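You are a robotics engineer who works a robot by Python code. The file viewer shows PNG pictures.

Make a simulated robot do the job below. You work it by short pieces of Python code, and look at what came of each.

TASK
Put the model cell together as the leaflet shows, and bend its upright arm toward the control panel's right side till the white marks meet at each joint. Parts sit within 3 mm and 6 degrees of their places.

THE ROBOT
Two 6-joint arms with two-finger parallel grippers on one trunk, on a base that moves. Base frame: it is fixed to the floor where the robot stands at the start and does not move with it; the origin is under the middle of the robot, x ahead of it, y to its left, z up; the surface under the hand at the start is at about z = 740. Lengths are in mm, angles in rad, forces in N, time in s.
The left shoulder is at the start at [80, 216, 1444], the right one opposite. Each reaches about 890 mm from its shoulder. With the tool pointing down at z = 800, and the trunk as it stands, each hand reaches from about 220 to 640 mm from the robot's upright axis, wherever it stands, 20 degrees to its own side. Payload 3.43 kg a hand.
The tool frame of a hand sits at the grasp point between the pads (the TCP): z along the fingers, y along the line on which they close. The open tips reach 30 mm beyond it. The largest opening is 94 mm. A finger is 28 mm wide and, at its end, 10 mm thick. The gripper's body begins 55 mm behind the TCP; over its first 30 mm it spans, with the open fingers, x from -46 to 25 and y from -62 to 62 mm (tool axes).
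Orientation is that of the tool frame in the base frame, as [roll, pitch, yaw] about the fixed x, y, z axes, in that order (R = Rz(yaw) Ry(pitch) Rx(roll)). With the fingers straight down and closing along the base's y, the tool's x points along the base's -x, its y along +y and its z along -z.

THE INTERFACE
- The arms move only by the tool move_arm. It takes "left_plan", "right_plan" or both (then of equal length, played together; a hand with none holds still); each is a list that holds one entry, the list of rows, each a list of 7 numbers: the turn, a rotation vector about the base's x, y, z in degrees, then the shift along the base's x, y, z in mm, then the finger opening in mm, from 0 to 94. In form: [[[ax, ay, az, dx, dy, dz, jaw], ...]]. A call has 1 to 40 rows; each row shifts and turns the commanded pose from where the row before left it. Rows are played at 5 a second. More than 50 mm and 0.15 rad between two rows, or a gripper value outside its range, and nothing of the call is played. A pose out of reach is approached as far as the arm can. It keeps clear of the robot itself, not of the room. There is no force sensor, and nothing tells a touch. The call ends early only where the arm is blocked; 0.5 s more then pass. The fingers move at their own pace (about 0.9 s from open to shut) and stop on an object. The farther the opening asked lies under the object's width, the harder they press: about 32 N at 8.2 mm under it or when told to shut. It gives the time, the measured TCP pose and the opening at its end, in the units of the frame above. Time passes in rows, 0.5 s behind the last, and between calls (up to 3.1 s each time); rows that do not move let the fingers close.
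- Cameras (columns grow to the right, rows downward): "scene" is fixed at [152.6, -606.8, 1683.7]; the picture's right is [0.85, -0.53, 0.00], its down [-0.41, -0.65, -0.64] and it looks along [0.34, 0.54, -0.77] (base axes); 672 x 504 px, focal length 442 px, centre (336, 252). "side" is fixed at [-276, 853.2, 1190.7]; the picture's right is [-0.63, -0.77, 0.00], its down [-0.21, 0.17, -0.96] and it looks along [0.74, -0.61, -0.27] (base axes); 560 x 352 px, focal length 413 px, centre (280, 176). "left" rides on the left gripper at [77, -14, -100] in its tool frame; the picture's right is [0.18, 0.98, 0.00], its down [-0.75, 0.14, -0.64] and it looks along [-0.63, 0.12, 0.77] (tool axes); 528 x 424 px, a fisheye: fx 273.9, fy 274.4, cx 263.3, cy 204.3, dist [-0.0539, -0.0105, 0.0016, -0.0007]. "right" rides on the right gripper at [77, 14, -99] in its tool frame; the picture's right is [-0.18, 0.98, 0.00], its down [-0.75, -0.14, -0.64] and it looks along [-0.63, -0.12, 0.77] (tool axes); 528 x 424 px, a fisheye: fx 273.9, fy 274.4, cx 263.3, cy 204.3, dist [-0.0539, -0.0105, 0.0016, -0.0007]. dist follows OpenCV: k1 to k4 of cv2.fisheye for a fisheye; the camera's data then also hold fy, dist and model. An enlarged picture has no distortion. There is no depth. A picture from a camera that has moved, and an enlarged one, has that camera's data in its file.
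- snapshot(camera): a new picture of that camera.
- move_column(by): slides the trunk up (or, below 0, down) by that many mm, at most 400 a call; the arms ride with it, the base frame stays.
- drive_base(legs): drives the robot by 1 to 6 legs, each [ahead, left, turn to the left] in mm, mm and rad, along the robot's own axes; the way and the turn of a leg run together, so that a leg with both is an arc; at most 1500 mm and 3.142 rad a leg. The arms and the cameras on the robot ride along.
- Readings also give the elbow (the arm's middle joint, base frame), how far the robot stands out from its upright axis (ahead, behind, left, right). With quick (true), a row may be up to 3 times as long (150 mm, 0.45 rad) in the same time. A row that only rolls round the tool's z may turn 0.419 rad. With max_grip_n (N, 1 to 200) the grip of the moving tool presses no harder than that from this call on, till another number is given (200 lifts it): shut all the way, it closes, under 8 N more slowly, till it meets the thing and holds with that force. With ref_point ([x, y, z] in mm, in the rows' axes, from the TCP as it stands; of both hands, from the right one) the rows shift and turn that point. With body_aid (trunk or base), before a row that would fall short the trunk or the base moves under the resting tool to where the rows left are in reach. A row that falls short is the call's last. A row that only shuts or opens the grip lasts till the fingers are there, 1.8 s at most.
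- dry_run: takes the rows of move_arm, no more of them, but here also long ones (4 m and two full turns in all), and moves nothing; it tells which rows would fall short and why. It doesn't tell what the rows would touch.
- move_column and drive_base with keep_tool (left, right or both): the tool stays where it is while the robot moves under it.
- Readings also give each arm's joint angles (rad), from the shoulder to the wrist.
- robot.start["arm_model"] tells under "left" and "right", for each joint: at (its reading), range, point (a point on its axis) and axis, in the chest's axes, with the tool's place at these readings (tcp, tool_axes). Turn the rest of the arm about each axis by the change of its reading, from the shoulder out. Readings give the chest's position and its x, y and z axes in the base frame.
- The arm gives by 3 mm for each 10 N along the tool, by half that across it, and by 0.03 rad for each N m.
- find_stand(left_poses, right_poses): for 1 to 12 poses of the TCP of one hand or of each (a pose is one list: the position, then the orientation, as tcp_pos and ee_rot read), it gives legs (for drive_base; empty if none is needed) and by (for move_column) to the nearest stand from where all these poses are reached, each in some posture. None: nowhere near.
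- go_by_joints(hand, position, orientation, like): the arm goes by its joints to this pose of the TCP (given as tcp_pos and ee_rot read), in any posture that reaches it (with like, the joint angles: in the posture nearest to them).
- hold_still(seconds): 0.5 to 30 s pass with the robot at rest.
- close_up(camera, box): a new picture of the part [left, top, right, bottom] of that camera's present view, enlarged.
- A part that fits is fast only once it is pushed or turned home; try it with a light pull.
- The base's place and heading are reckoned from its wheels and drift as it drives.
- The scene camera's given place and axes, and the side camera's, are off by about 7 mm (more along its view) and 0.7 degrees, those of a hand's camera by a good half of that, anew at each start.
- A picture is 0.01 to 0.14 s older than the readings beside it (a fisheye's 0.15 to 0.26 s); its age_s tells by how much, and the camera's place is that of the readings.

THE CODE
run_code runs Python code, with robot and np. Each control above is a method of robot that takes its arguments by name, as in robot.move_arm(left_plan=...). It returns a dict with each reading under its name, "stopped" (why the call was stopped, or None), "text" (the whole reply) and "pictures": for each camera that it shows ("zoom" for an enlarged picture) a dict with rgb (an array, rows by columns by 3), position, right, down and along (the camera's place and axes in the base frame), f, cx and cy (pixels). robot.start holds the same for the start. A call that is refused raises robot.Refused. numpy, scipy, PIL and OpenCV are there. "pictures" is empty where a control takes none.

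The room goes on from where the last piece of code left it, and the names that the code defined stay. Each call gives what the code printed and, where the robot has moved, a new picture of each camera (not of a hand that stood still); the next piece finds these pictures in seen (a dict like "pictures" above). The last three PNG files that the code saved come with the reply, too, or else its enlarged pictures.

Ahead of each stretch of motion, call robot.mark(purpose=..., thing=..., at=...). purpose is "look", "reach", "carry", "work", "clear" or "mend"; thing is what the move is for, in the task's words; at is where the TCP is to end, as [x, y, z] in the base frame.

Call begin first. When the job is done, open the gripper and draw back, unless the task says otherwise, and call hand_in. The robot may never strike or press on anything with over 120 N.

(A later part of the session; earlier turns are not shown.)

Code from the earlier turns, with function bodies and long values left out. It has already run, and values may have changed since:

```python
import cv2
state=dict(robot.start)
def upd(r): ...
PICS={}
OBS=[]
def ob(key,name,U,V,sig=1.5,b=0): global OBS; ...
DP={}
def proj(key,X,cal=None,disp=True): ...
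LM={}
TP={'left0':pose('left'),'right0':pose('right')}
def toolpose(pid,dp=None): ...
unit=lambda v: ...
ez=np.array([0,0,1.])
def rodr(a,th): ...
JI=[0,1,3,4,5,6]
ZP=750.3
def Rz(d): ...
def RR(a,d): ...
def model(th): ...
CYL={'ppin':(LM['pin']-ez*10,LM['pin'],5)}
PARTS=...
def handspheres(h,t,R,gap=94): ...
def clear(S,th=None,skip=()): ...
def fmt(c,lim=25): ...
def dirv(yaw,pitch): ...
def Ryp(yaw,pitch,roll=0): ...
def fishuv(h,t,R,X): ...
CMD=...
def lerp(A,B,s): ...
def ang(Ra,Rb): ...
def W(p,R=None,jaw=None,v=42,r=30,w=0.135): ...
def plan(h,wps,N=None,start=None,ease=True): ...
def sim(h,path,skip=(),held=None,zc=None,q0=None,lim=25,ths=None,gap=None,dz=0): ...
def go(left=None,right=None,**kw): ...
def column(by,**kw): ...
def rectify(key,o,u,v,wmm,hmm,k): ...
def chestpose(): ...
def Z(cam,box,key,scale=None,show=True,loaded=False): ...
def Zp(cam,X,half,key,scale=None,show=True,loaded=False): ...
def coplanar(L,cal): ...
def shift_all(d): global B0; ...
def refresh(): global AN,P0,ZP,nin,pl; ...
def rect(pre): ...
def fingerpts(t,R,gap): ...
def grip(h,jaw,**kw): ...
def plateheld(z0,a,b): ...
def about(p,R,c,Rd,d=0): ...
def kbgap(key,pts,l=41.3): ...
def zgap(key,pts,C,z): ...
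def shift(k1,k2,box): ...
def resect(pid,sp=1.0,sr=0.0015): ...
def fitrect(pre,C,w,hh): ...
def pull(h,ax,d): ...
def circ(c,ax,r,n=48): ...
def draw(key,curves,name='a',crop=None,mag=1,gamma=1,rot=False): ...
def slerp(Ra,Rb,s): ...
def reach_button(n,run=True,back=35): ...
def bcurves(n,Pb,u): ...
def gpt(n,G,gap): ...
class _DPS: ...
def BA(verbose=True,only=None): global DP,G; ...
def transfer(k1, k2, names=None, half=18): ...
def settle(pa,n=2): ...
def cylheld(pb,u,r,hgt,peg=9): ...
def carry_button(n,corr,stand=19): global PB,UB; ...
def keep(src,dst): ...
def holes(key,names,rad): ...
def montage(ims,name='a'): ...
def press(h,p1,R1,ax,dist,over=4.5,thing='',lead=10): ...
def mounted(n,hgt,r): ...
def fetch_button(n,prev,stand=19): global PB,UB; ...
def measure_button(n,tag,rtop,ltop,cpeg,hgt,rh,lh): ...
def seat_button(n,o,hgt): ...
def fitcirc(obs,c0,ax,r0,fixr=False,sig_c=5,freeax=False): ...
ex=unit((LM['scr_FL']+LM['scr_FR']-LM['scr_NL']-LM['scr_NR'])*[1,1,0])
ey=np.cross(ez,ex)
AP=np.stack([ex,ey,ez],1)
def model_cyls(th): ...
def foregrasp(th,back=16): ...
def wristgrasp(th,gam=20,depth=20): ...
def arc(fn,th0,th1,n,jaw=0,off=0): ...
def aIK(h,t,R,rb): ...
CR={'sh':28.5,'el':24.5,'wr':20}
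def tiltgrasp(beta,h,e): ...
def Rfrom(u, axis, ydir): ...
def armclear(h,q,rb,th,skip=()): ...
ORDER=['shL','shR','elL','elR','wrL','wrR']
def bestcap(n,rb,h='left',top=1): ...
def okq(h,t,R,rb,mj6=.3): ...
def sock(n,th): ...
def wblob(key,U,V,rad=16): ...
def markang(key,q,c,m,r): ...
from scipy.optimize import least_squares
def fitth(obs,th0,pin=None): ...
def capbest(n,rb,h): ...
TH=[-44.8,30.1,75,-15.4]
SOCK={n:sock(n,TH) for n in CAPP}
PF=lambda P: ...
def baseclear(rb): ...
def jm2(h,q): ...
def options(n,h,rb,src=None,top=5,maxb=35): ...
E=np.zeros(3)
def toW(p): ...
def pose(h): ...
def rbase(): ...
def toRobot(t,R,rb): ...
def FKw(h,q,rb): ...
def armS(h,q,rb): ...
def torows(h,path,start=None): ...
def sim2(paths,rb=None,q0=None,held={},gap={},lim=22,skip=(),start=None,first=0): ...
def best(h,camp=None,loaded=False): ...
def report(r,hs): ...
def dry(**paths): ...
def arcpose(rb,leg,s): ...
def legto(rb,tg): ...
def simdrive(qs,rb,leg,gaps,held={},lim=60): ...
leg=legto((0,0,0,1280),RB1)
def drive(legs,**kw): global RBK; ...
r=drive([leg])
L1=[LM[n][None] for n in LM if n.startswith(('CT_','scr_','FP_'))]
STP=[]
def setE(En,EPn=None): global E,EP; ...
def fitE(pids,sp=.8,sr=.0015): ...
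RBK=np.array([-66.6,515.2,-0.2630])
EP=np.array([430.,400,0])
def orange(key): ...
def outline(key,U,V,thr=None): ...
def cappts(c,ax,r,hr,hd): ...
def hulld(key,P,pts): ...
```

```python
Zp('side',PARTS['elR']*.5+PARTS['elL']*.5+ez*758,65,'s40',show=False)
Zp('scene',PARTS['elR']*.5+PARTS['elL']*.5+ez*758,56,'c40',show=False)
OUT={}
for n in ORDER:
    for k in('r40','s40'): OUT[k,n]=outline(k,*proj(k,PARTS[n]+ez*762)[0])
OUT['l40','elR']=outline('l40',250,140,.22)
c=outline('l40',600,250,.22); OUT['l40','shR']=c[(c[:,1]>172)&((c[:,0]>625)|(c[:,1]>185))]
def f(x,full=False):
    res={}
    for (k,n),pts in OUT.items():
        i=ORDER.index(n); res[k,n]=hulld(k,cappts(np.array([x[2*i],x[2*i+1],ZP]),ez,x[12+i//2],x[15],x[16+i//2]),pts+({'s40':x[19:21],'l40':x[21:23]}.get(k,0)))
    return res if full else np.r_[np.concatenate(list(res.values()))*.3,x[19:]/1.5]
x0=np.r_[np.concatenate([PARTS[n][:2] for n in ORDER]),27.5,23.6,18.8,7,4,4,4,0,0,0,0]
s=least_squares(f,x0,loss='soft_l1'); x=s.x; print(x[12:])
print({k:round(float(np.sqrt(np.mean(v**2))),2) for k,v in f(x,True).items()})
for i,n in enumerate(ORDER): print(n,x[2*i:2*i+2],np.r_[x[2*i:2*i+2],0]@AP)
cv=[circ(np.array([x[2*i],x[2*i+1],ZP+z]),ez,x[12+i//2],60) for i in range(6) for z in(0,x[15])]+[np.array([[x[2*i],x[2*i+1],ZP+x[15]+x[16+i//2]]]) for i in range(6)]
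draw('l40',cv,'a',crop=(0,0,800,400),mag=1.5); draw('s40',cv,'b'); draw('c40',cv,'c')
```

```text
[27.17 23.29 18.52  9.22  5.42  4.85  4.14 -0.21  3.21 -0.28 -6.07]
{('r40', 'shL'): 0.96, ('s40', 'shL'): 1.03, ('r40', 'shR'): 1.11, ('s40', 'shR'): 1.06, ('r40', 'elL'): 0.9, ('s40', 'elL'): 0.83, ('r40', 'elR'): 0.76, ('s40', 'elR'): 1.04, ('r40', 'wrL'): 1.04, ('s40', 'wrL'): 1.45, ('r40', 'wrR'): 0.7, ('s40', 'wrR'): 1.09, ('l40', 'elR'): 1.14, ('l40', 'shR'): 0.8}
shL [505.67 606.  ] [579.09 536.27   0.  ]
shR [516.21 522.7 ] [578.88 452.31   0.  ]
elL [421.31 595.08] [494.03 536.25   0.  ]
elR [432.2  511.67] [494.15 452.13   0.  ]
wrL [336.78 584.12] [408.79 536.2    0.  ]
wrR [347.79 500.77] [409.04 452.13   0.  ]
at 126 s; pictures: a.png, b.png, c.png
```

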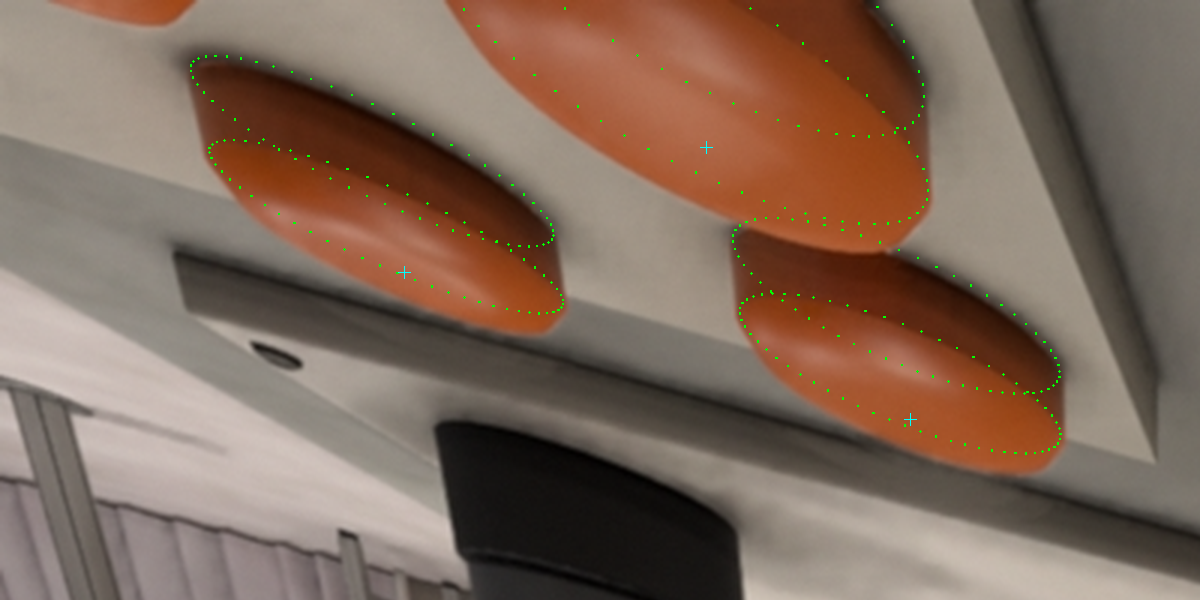

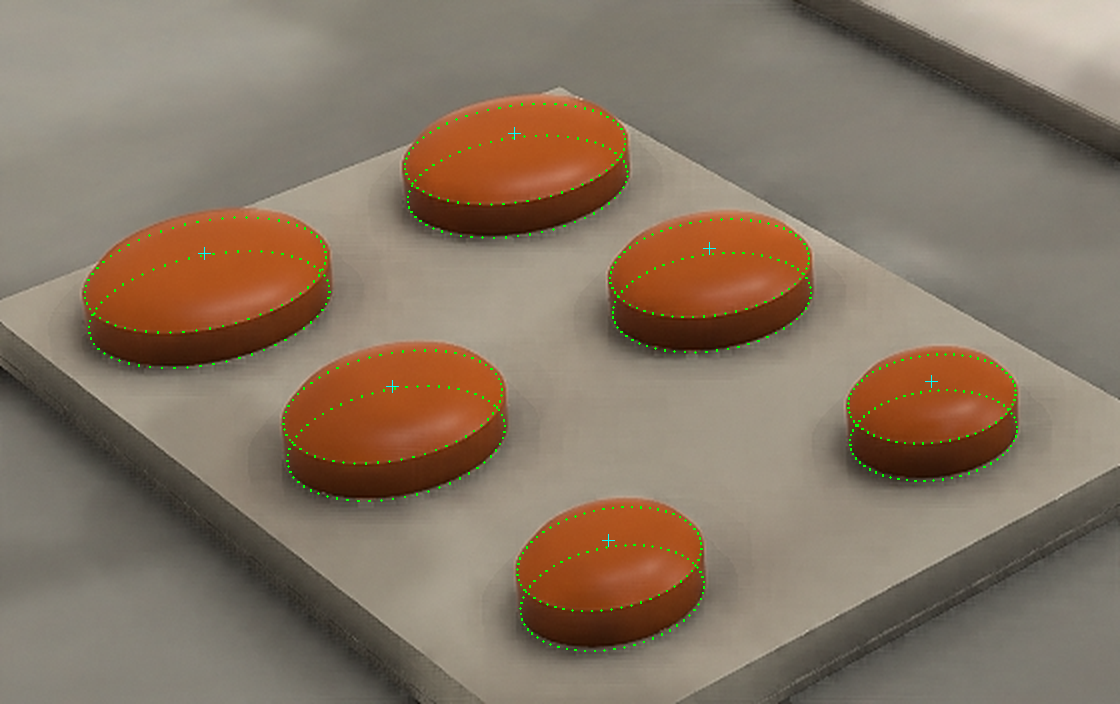

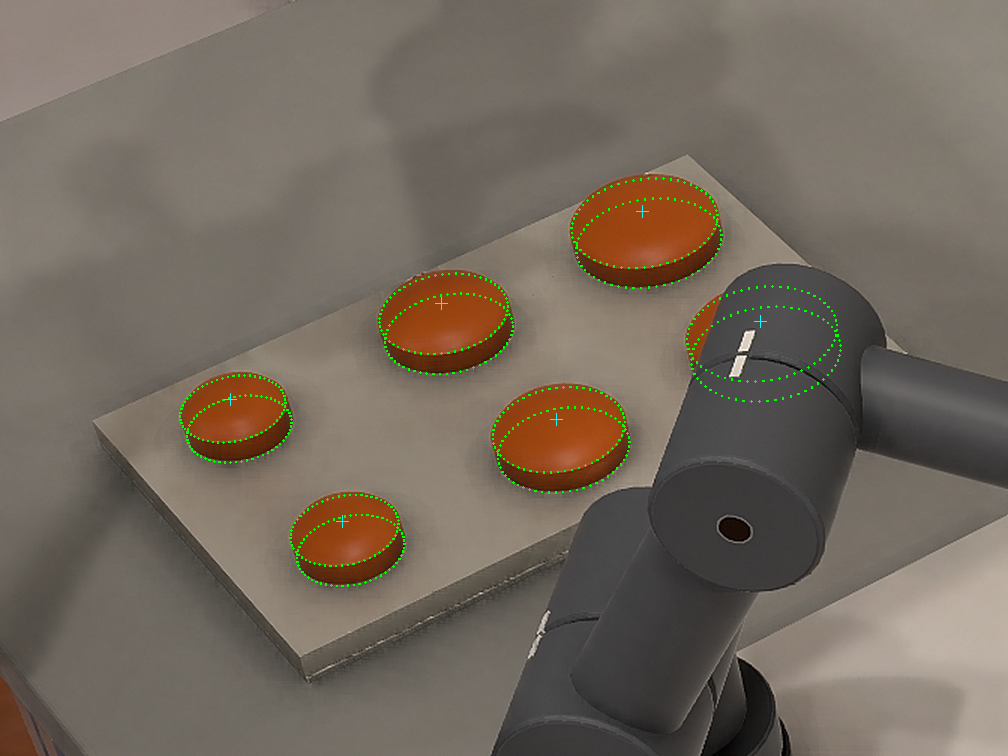

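```python
CAPR={'sh':27.2,'el':23.3,'wr':18.5}; CAPD={'sh':5.4,'el':4.8,'wr':4.1}; HR=9.1
for n in ORDER:
    PARTS[n]=ex*{'sh':579.0,'el':494.05,'wr':408.95}[n[:2]]+ey*(536.25 if n[-1]=='L' else 452.2); CYL['cap'+n]=(PARTS[n]+ez*ZP,PARTS[n]+ez*(ZP+12),CAPR[n[:2]])
mF=model(TH); SOCK={n:sock(n,TH) for n in ORDER}
def capposes(n,beta,psi,yaw,src=None,hh=1.5,e=3):
    pb,u=tiltgrasp(beta,hh,e); ax=mF['a']*(-1 if n[-1]=='L' else 1)
    Ri=Rfrom(u,ax,RR(ax,psi)@mF['d']); Rp=Rfrom(u,-ez,Rz(yaw)@[0,1,0])
    return dict(n=n,src=src or n,pb=pb,u=u,ax=ax,Ri=Ri,ti=SOCK[n]-Ri@pb,Rp=Rp,tp=PARTS[src or n]+ez*ZP-Rp@pb,r=CAPR[n[:2]])
rb=rbase(); print(rb)
for n in('shR','shL'):
    for o in options(n,'left' if n[-1]=='L' else 'right',rb,top=6): print(n,*o)
for h,c in(('right',capposes('shR',0,30,-90)),('left',capposes('shL',25,210,30))):
    print(h,'pick',c['tp'],c['Rp'].T.round(2).tolist(),'ins',c['ti'],c['Ri'].T.round(2).tolist(),'ang',ang(c['Rp'],c['Ri']),'from now',ang(CMD[h][1],c['Rp']))
    print(fmt(clear(handspheres(h,c['tp'],c['Rp'],2*c['r']+14)),20),'|',fmt(clear(handspheres(h,c['ti'],c['Ri'],2*c['r']+10)),30))
    print(np.array(state[h+'_joint angles'])[JI])
```

```text
(np.float64(-64.90480158138843), np.float64(517.1039675583945), np.float64(-0.2597680236597017), 1280.1)
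shR 3.91 0 0 -60 25 0.16 [0.45, -0.04, 1.49, 1.56, -1.63, 1.44] [-0.66, 0.85, 0.58, 0.0, -1.43, 1.44]
shR 3.91 0 15 -80 29 0.16 [0.45, -0.04, 1.49, 1.56, -1.63, 1.71] [-0.66, 0.85, 0.58, 0.0, -1.43, 1.79]
shR 3.91 0 30 -90 32 0.16 [0.45, -0.04, 1.49, 1.56, -1.63, 1.97] [-0.66, 0.85, 0.58, 0.0, -1.43, 1.97]
shR 3.91 0 45 -110 29 0.16 [0.45, -0.04, 1.49, 1.56, -1.63, 2.23] [-0.66, 0.85, 0.58, 0.0, -1.43, 2.32]
shR 3.91 0 60 -120 24 0.16 [0.45, -0.04, 1.49, 1.56, -1.63, 2.49] [-0.66, 0.85, 0.58, 0.0, -1.43, 2.49]
shR 3.91 0 225 70 24 0.16 [0.45, -0.04, 1.49, 1.56, -1.63, -0.91] [-0.66, 0.85, 0.58, -0.0, -1.43, -0.82]
shL 3.83 25 210 30 21 0.3 [-0.09, 0.35, 1.23, 1.2, -1.65, 0.98] [-0.12, 0.1, 1.74, -0.34, -1.56, 0.86]
shL 3.99 15 195 40 25 0.2 [-0.08, 0.49, 0.92, 1.28, -1.76, 1.07] [-0.06, 0.19, 1.66, -0.22, -1.71, 0.97]
shL 4.19 35 210 40 25 0.36 [-0.11, 0.27, 1.44, 1.05, -1.59, 1.11] [-0.23, 0.09, 1.7, -0.56, -1.54, 1.13]
shL 4.24 25 195 50 29 0.22 [-0.1, 0.41, 1.16, 1.14, -1.73, 1.21] [-0.16, 0.17, 1.65, -0.42, -1.68, 1.21]
shL 4.32 15 180 50 30 0.16 [-0.09, 0.54, 0.83, 1.25, -1.81, 1.29] [-0.07, 0.21, 1.63, -0.25, -1.74, 1.14]
shL 4.34 15 210 20 17 0.24 [-0.08, 0.45, 0.96, 1.32, -1.72, 0.83] [-0.03, 0.16, 1.71, -0.16, -1.65, 0.61]
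right pick [516.34 522.6  784.19] [[-0.0, 1.0, 0.0], [1.0, 0.0, 0.0], [0.0, 0.0, -1.0]] ins [333.   233.22 839.86] [[0.4, -0.3, 0.87], [0.69, -0.53, -0.5], [0.61, 0.79, 0.0]] ang 1.8841088155230323 from now 1.023222522063468
ctray:1(finger) capshR:7(finger) table:12(finger) capelR:17(finger) | sh:5(finger) upper:24(finger)
[-0.65  0.36  2.22  0.02 -1.68  1.48]
left pick [502.99 604.47 787.29] [[-0.78, -0.45, -0.42], [-0.5, 0.87, 0.0], [0.37, 0.21, -0.91]] ins [435.63 369.69 842.45] [[-0.62, -0.06, 0.78], [-0.69, 0.53, -0.5], [-0.38, -0.85, -0.37]] ang 1.575011013228418 from now 2.0178109271251383
ctray:3(finger) capshL:7(finger) table:14(finger) capshR:16(finger) | sh:6(finger) base:14(finger) neck:19(finger)
[ 0.77  0.68  0.81  1.33 -1.82 -1.71]
at 126 s; pictures: none, as the robot has not moved
```

```python
cR=capposes('shR',0,30,-90); cL=capposes('shL',25,210,30)
def capheld(c):
    e1=np.array([0,1.,0]); e2=np.cross(c['u'],e1); r=c['r']
    return np.array([[*(c['pb']-c['u']*4.6+(r-4.6)*(np.cos(t)*e1+np.sin(t)*e2)),4.8] for t in np.linspace(0,2*np.pi,16,endpoint=False)]+[[*(c['pb']+c['u']*4),4.]])
def endof(pa): return (pa[-1][0],pa[-1][1],pa[-1][2])
def wait(h,n,start=None): p,R,j=start or CMD[h]; return [(p.copy(),R.copy(),j)]*n
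jR=2*cR['r']+13
pa_r=plan('right',[W(cR['tp']+ez*55,cR['Rp'],jaw=jR,r=35),W(cR['tp']+ez*12,v=18,r=5),W(cR['tp'],v=10)])
hov=cL['tp']+np.array([15,150,110])
pa_l=plan('left',[W(hov,cL['Rp'],jaw=jR,w=.14)])
q=sim2({'right':pa_r,'left':pa_l},lim=40)
st={'right':(cR['tp'],cR['Rp'],0),'left':endof(pa_l)}
def carry_shR(p0,R0,c,stand=20):
    return plan('right',[W(p0+ez*40,jaw=0,v=16,r=20),W([370,440,885],slerp(R0,c['Ri'],.25),r=80),W([270,295,875],slerp(R0,c['Ri'],.72),r=60),W(c['ti']-c['ax']*60,c['Ri'],r=30),W(c['ti']-c['ax']*stand,v=18)],start=(p0,R0,0))
pb_r=carry_shR(cR['tp'],cR['Rp'],cR)
pb_l=wait('left',8,st['left'])+plan('left',[W(cL['tp']+ez*45+[-5,15,0],r=30),W(cL['tp']+ez*12,v=18,r=5),W(cL['tp'],v=10)],start=st['left'])
q2=sim2({'right':pb_r,'left':pb_l},q0=q,start=st,held={'right':capheld(cR)},gap={'right':54},skip=('capshR',),first=4,lim=45)
dry(right=pa_r,left=pa_l)
```

```text
right: rows 13 ikerr 0.1 jm 0.23 dq 0.24 |j6| 1.43 q [-0.66  0.85  0.58  0.   -1.43  1.97] | ctray:1(finger) capshR:6(finger) table:12(finger) capelR:17(finger)
left: rows 17 ikerr 0.1 jm 0.21 dq 0.18 |j6| 1.44 q [ 0.28  0.16  2.03 -0.21 -1.8   0.42] | 
   arms apart (77, 16)
right: rows 20 ikerr 0.1 jm 0.10 dq 0.27 |j6| 1.48 q [ 0.51 -0.04  1.48  1.56 -1.69  1.97] | sh:11(finger) upper:16(held) neck:37(finger)
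left: rows 17 ikerr 0.0 jm 0.21 dq 0.10 |j6| 1.56 q [-0.12  0.1   1.74 -0.34 -1.56  0.86] | ctray:3(finger) capshL:7(finger) table:14(finger) capelL:43(finger)
   arms apart (68, 1)
every row is in reach
at 126 s; pictures: scene, side
```

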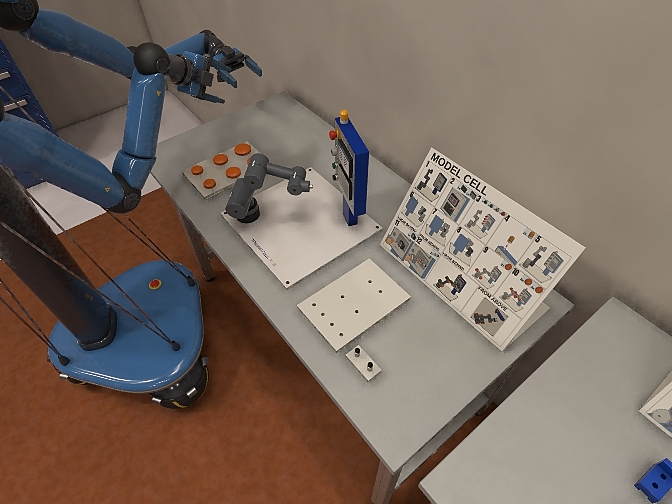

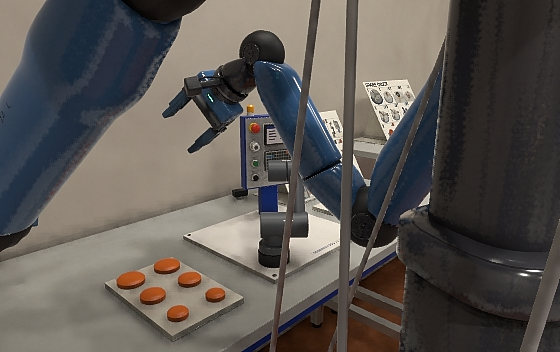

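```python
OFF={h:best(h)[0]-CMD[h][0] for h in CMD}; print(OFF)
pa_r=plan('right',[W(cR['tp']+ez*55,cR['Rp'],jaw=jR,r=35),W(cR['tp']+ez*14,v=18,r=5),W(cR['tp']+ez*1.5-OFF['right']*[1,1,0],v=10)],N=15)
pa_l=plan('left',[W(hov,cL['Rp'],jaw=jR,w=.14)])
ok=dry(right=settle(pa_r)+pb_r,left=pa_l+pb_l)
assert ok
robot.mark(purpose='reach',thing='large cap',at=cR['tp'].tolist())
go(right=settle(pa_r),left=pa_l)
Zp('right',PARTS['shR']+ez*760,110,'r41',show=False); Z('right',[0,0,528,424],'r41w',show=False)
def capcurves(c0,ax,r): return [circ(c0,ax,r,72),circ(c0+ax*HR,ax,r,72)]
draw('r41',capcurves(PARTS['shR']+ez*ZP,ez,27.2)+[LM[n][None] for n in LM if n.startswith(('CT_','scr_'))],'a')
```

```text
{'left': array([ 0.24, -0.49,  0.69]), 'right': array([-0.95, -1.1 ,  1.53])}
every row is in reach
left t= 130.0 tcp [517.83 754.09 897.3 ] err [-0.16 -0.38  0.01] tool-frame [ 0.29 -0.25 -0.15] rot [0.35 0.29 0.11] gap 66.9 fk [ 0.21  0.37 -0.22] zc 1277.4
right t= 130.0 tcp [516.58 522.38 785.2 ] err [-0.71 -1.32 -0.49] tool-frame [-1.32 -0.71  0.49] rot [0.34 0.26 0.03] gap 66.9 fk [ 0.02 -0.85 -0.51] zc 1277.4
at 130 s; pictures: scene, right, left, side, a.png
```

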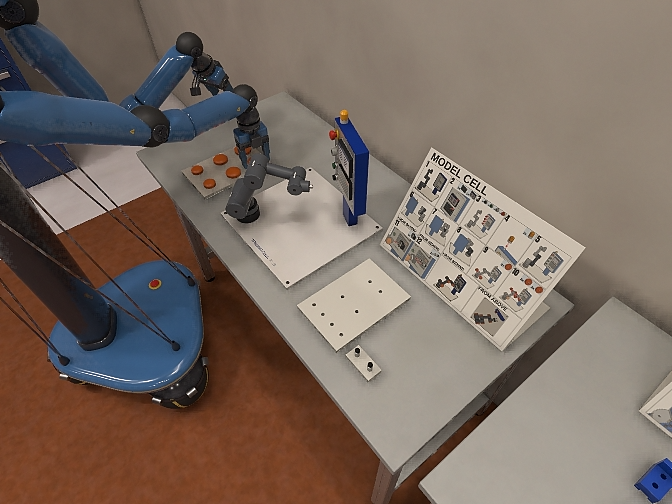

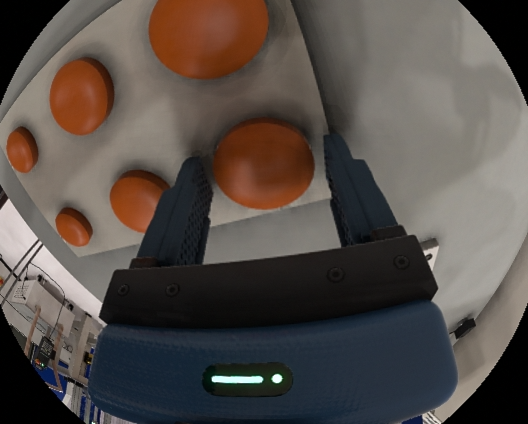

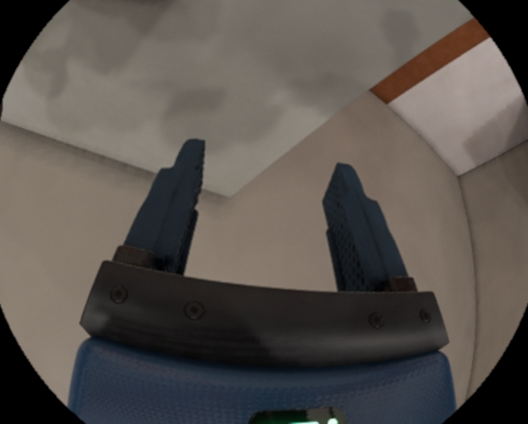

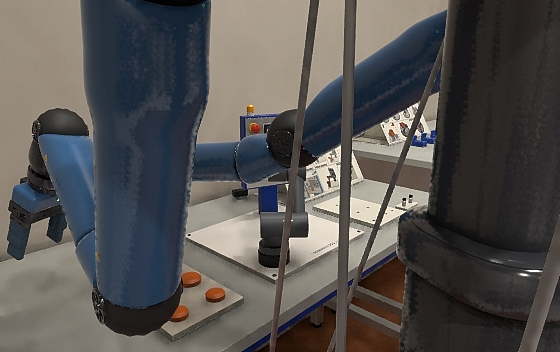

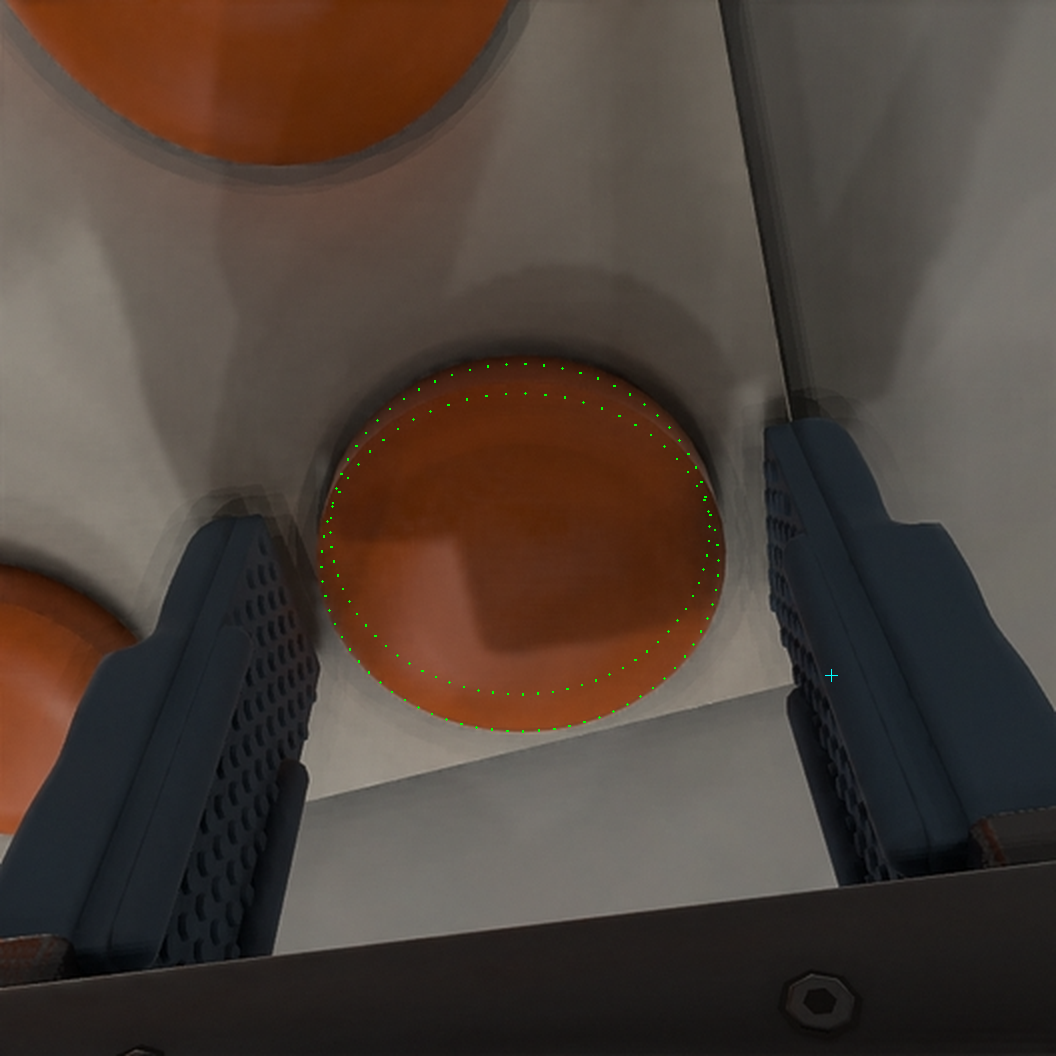

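```python
def capfit(key,c0,ax,kind,free='xy',pts=None,thr=.25,show=None,mask=None):
    r=CAPR[kind]; e1=unit(np.cross(ax,[.3,.5,.81])); e2=np.cross(ax,e1)
    if pts is None: pts=outline(key,*proj(key,c0+ax*HR)[0],thr)
    if mask is not None: pts=pts[mask(pts)]
    pts=pts[np.abs(hulld(key,cappts(c0,ax,r,HR,CAPD[kind]),pts))<25]
    def P(x): return cappts(c0+e1*x[0]+e2*x[1]+ax*x[2],ax,r+x[3],HR,CAPD[kind])
    s=least_squares(lambda x: np.r_[hulld(key,P(x),pts),x[2]/(5 if 'z' in free else .001),x[3]/(5 if 'r' in free else .001)],np.zeros(4),loss='cauchy',f_scale=1.2); x=s.x
    c=c0+e1*x[0]+e2*x[1]+ax*x[2]; res=s.fun[:-2]; print('cap',free,'shift',c-c0,'r',round(r+x[3],2),'inl',(np.abs(res)<2).mean().round(2),'rms',np.sqrt(np.mean(res[np.abs(res)<3]**2)).round(2),len(pts))
    return c
c0=PARTS['shR']+ez*ZP
for fr in('xy','xyr','xyz'):
    c=capfit('r41',c0,ez,'sh',fr); t,R=toolpose(PICS['r41']['pid']); print('  in tool',R.T@(c-t))
print(toolpose(PICS['r41']['pid'])[0]-CMD['right'][0])
```

```text
cap xy shift [0.56 0.84 0.  ] r 27.2 inl 0.5 rms 1.54 192
  in tool [ 0.77 -0.04 32.68]
cap xyr shift [ 0.3   0.65 -0.  ] r 27.52 inl 0.83 rms 0.88 192
  in tool [ 0.59 -0.3  32.68]
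cap xyz shift [0.46 1.5  1.37] r 27.2 inl 0.83 rms 0.91 192
  in tool [ 1.44 -0.14 31.31]
[-0.29 -1.19 -0.33]
at 130 s; pictures: none, as the robot has not moved
```

```python
grip('right',0); g=state['right_finger_gap']; assert 49<g<58
Zp('right',PARTS['shR']+ez*760,70,'r42',show=False)
CYL.pop('capshR'); cR['pb']=np.array([1.,0,32.]); cR['ti']=SOCK['shR']-cR['Ri']@cR['pb']
p,R,_=CMD['right']; pb_r=carry_shR(p,R,cR,stand=21)
pb_l=wait('left',7)+plan('left',[W(cL['tp']+ez*45+[-5,15,0],r=30),W(cL['tp']+ez*14,v=18,r=5),W(cL['tp']+ez*.5,v=10)])
sim2({'right':pb_r,'left':pb_l},held={'right':capheld(cR)},gap={'right':54},first=4,lim=30)
robot.mark(purpose='carry',thing='large cap',at=cR['ti'].tolist())
go(right=settle(pb_r),left=pb_l)
Zp('right',SOCK['shR']-cR['ax']*15,85,'r43',show=False); Zp('left',PARTS['shL']+ez*760,85,'l43',show=False); Zp('scene',SOCK['shR']-cR['ax']*15,56,'c43',show=False)
DR={'sh':29,'el':24.5,'wr':19.5}
t,R=toolpose(PICS['r43']['pid']); cv=capcurves(t+R@cR['pb'],-R@cR['u'],27.3)+[circ(SOCK['shR'],cR['ax'],29,72),SOCK['shR'][None]]
draw('r43',cv,'a'); draw('c43',cv,'b'); draw('l43',capcurves(PARTS['shL']+ez*ZP,ez,27.3),'c')
```

```text
right t= 131.1 tcp [516.88 522.38 785.1 ] err [-0.41 -1.32 -0.59] tool-frame [-1.32 -0.41  0.59] rot [0.34 0.32 0.03] gap 53.8 fk [ 0.21 -0.33 -0.88] zc 1277.4
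right: rows 20 ikerr 0.1 jm 0.09 dq 0.27 |j6| 1.50 q [ 0.52 -0.04  1.49  1.56 -1.69  1.97] | sh:10(finger) upper:17(held)
left: rows 16 ikerr 0.0 jm 0.20 dq 0.10 |j6| 1.57 q [-0.12  0.1   1.75 -0.34 -1.57  0.85] | ctray:3(finger) capshL:7(finger) table:14(finger)
   arms apart (67, 1)
left t= 135.6 tcp [502.62 604.64 786.2 ] err [-0.38  0.17 -1.59] tool-frame [0.89 0.34 1.34] rot [ 0.18  0.06 -0.07] gap 66.9 fk [ 0.39  0.52 -1.96] zc 1277.4
right t= 135.6 tcp [319.17 217.24 839.9 ] err [-0.36  0.79  0.91] tool-frame [ 0.4  -1.12  0.41] rot [ 0.02 -0.29 -0.13] gap 53.8 fk [ 0.82  1.5  -0.35] zc 1277.4
at 136 s; pictures: scene, right, left, side, a.png, b.png, c.png
```

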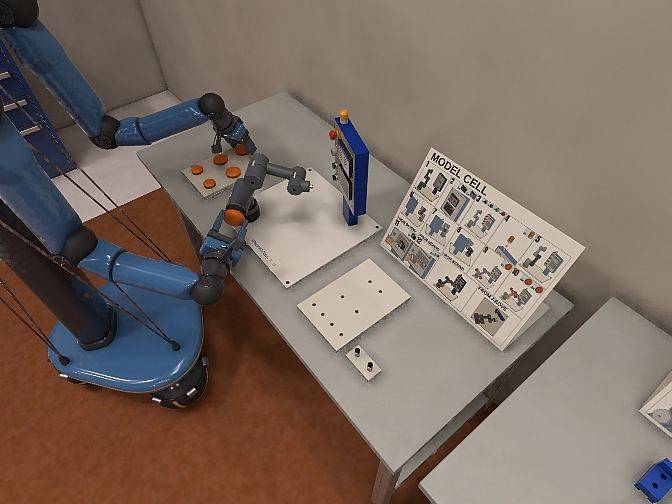

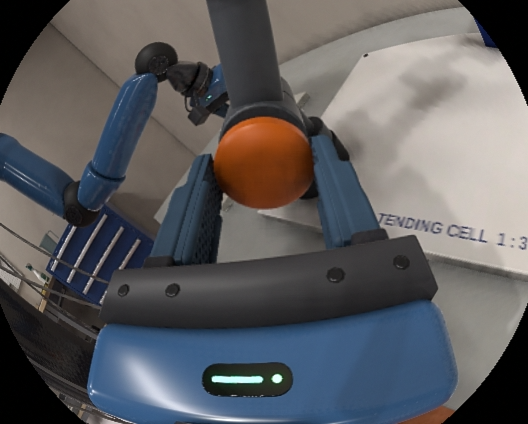

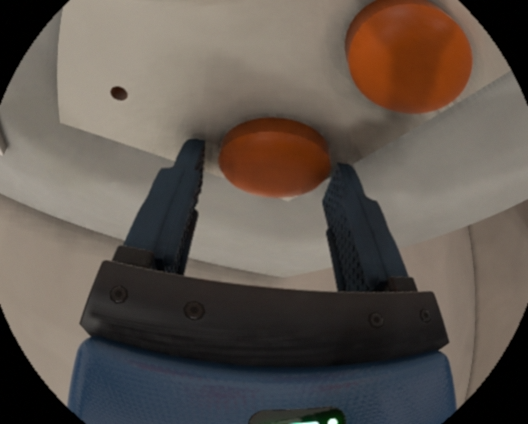

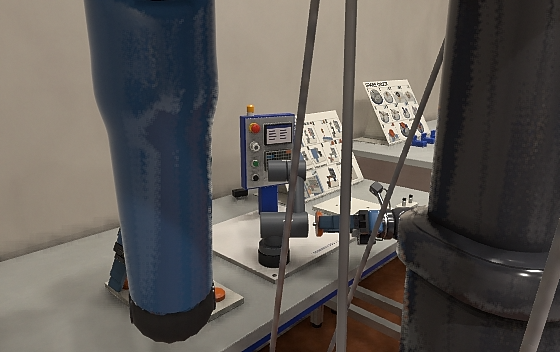

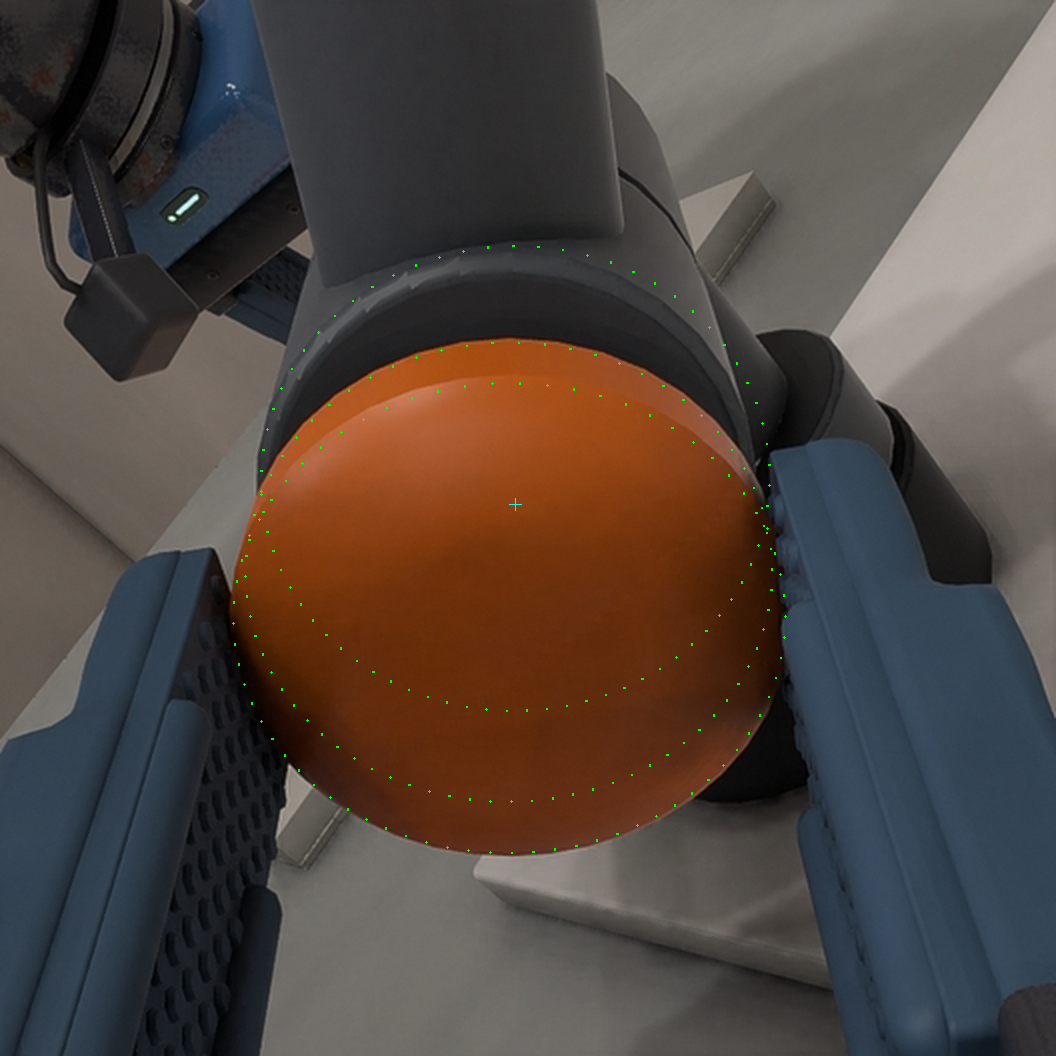

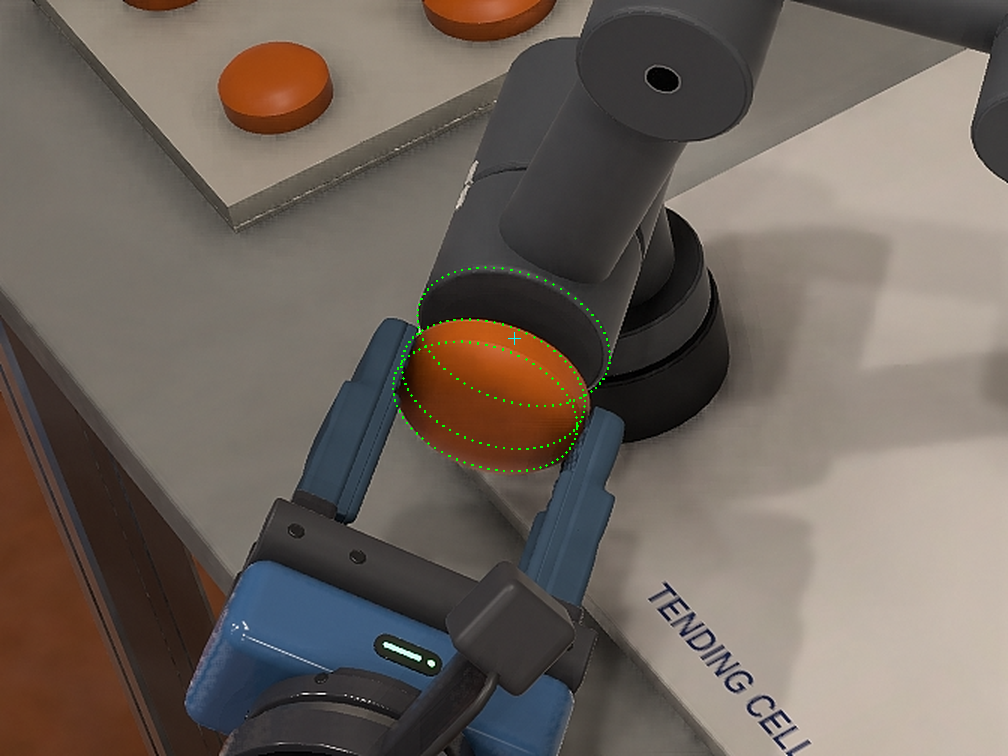

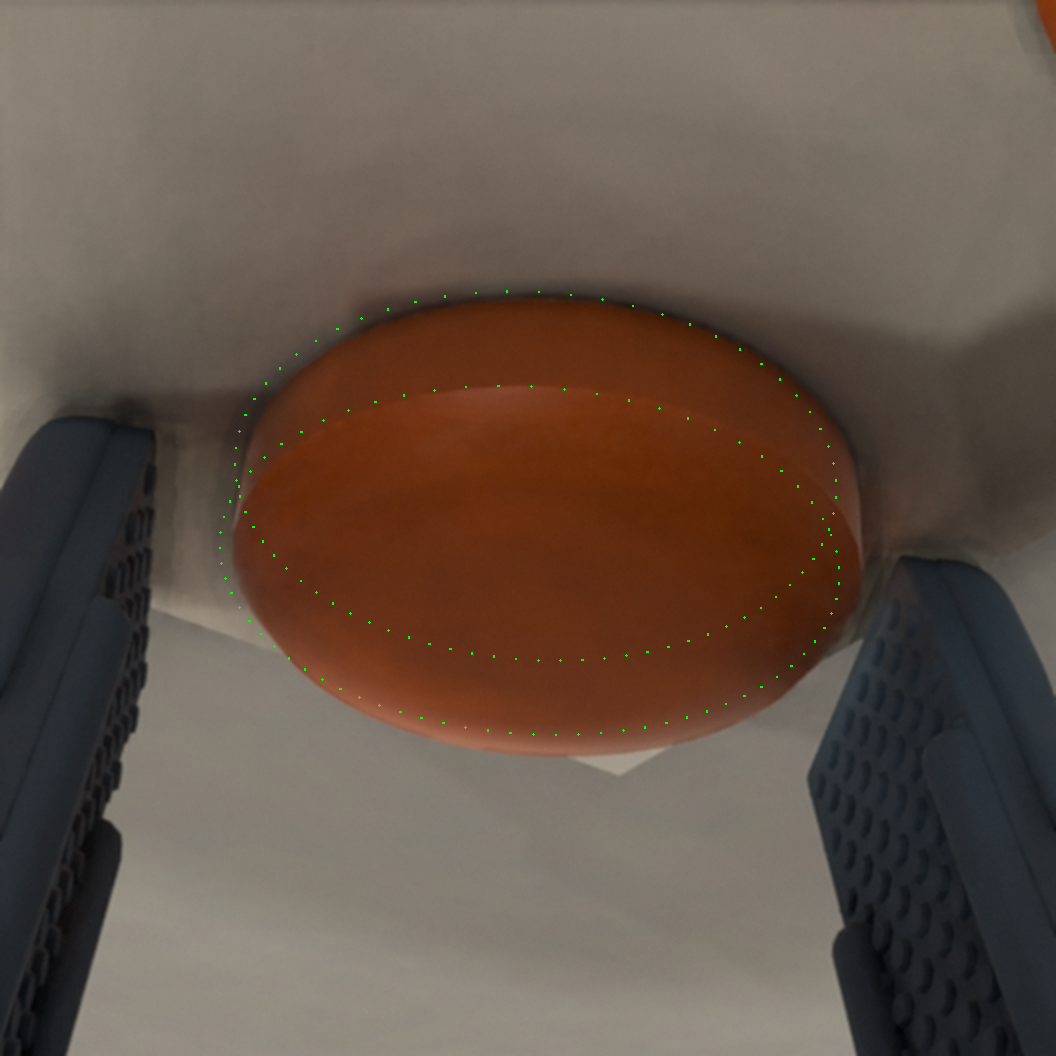

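```python
c0=PARTS['shL']+ez*ZP; CAPR['sh']=27.5
for fr in('xy','xyr','xyz'):
    c=capfit('l43',c0,ez,'sh',fr); t,R=toolpose(PICS['l43']['pid']); print('  in tool',R.T@(c-t),'want',cL['pb'],'corr',c-(t+R@cL['pb']))
Z('left',[40,50,170,180],'l43b',show=False); draw('l43b',[LM['CT_FR'][None],(PARTS['shR']+ez*ZP)[None]],'b'); print(proj('l43',LM['CT_FL']))
Zp('side',SOCK['shR']-cR['ax']*5,47,'s43',show=False)
t,R=toolpose(PICS['r43']['pid']); cv=capcurves(t+R@cR['pb'],-R@cR['u'],27.5)+[circ(SOCK['shR'],cR['ax'],29,72),SOCK['shR'][None]]
draw('s43',cv,'a',gamma=.8)
```

```text
cap xy shift [-0.33  1.69 -0.  ] r 27.5 inl 0.51 rms 1.07 259
  in tool [10.44  1.74 31.99] want [11.92  0.   32.63] corr [0.06 2.03 1.2 ]
cap xyr shift [-0.64  1.28 -0.  ] r 27.05 inl 0.51 rms 1.3 259
  in tool [10.87  1.54 31.79] want [11.92  0.   32.63] corr [-0.26  1.62  1.2 ]
cap xyz shift [ 0.74  2.43 -1.29] r 27.5 inl 0.53 rms 1.32 259
  in tool [ 9.81  1.83 33.72] want [11.92  0.   32.63] corr [ 1.13  2.77 -0.09]
[[609.51 772.76]]
at 136 s; pictures: b.png, a.png
```

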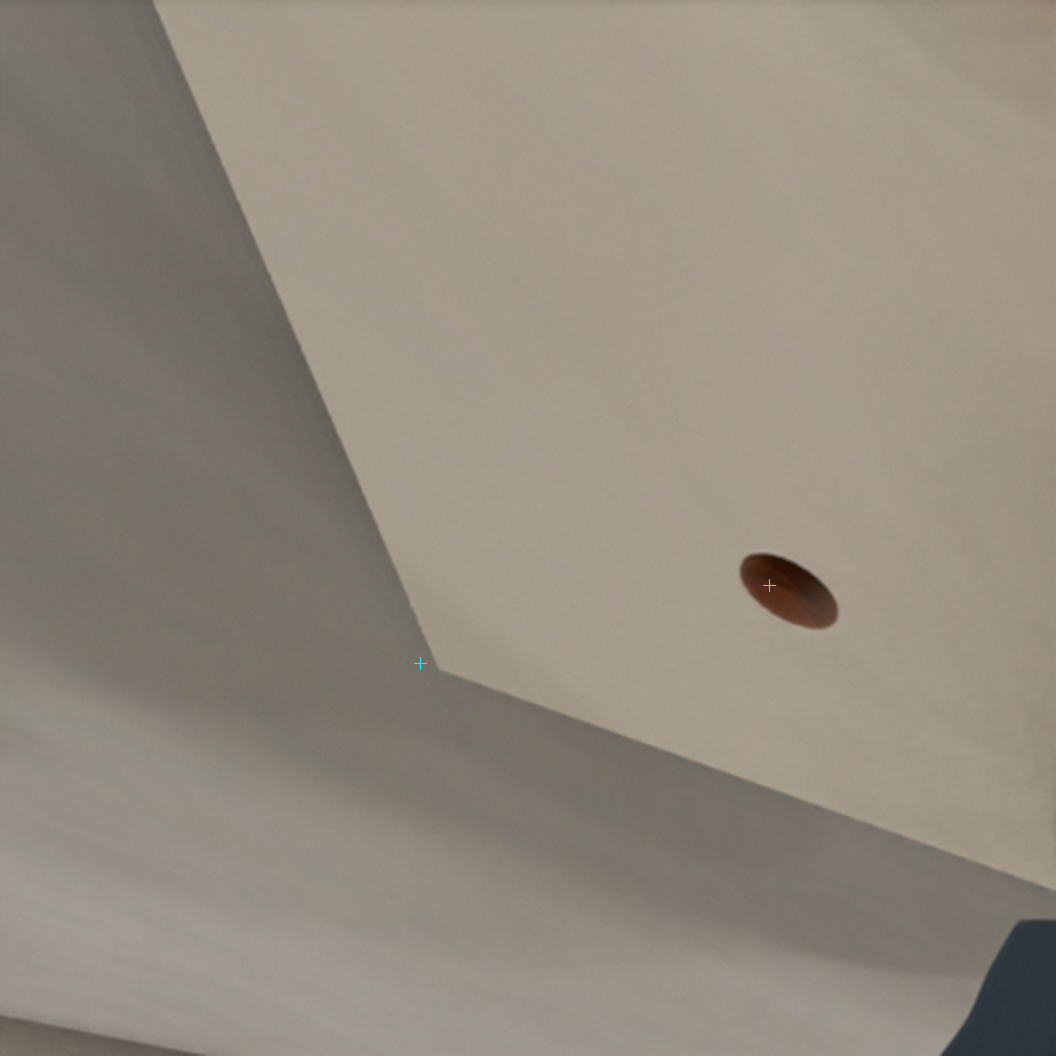

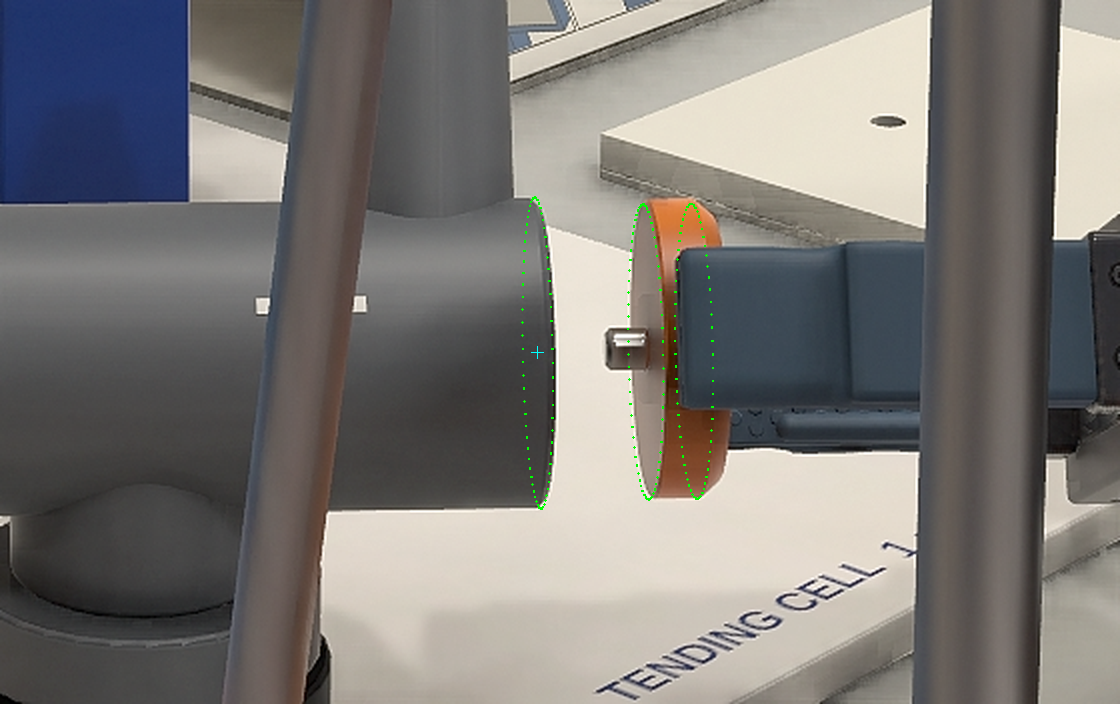

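```python
LM['hshR']=PARTS['shR']+ez*ZP
ob('l43b','hshR',789,591); ob('l43b','CT_FR',438,669); ob('l43','CT_FL',619,775,2)
pid=PICS['l43']['pid']; t,R=resect(pid,sp=2,sr=.003); 
c=capfit('l43',PARTS['shL']+ez*ZP,ez,'sh','xy',thr=.33); corr=c-(t+R@cL['pb']); print(corr,R.T@(c-t))
print('tip heights',fingerpts(t,R,67)[:,2]-ZP)
```

```text
resect left22 [ 0.19 -1.71  0.28] [0.03 0.06 0.08] rms 0.39
cap xy shift [ 0.18  0.33 -0.  ] r 27.5 inl 0.45 rms 0.66 220
[0.42 2.37 0.93] [10.12  1.84 32.45]
tip heights [ 0.71  0.76 12.54 12.58  0.43  0.39 12.26 12.22]
at 136 s; pictures: none, as the robot has not moved
```

```python
p,R,j=CMD['left']; p0=p+np.array([.4,2.3,.6]); CYL.pop('capshL'); cL['pb']=np.array([11.7,0,32.7]); cL['ti']=SOCK['shL']-cL['Ri']@cL['pb']
pc_l=plan('left',[W(p0+ez*40,jaw=0,v=16,r=20),W([497,520,852],slerp(R,cL['Ri'],.55),r=60),W(cL['ti']-cL['ax']*55,cL['Ri'],r=25),W(cL['ti']-cL['ax']*20,v=18)],start=(p0,R,0))
sim2({'left':pc_l},held={'left':capheld(cL),'right':capheld(cR)},gap={'left':54,'right':54},first=3,lim=35)
robot.mark(purpose='reach',thing='large cap',at=p0.tolist())
go(left=[(p0,R,j),(p0,R,0)]); assert 49<state['left_finger_gap']<58
robot.mark(purpose='carry',thing='large cap',at=cL['ti'].tolist())
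go(left=settle(pc_l))
Zp('left',SOCK['shL']-cL['ax']*15,85,'l44',show=False); Zp('side',mF['S']-mF['a']*-0,56,'s44',show=False); Zp('scene',SOCK['shL']-cL['ax']*15,56,'c44',show=False)
t,R=toolpose(PICS['l44']['pid']); cv=capcurves(t+R@cL['pb'],-R@cL['u'],27.5)+[circ(SOCK['shL'],cL['ax'],29,72),SOCK['shL'][None]]
draw('l44',cv,'a',gamma=.8); draw('s44',cv,'b'); draw('c44',cv,'c')
```

```text
left: rows 17 ikerr 0.0 jm 0.11 dq 0.14 |j6| 1.60 q [-0.05  0.36  1.22  1.19 -1.68  0.97] | sh:12(held) neck:16(held) base:22(held)
   arms apart (130, 16)
left t= 137.0 tcp [503.01 606.34 786.  ] err [-0.38 -0.43 -2.39] tool-frame [ 1.51 -0.18  1.94] rot [ 0.17  0.19 -0.05] gap 53.6 fk [ 0.88  0.57 -2.64] zc 1277.4
left t= 141.0 tcp [447.42 385.76 841.  ] err [-0.26  0.14 -1.64] tool-frame [-1.14  1.07  0.58] rot [ 0.17  0.22 -0.31] gap 53.6 fk [-0.05  0.58 -1.77] zc 1277.4
at 141 s; pictures: scene, left, side, a.png, b.png, c.png
```

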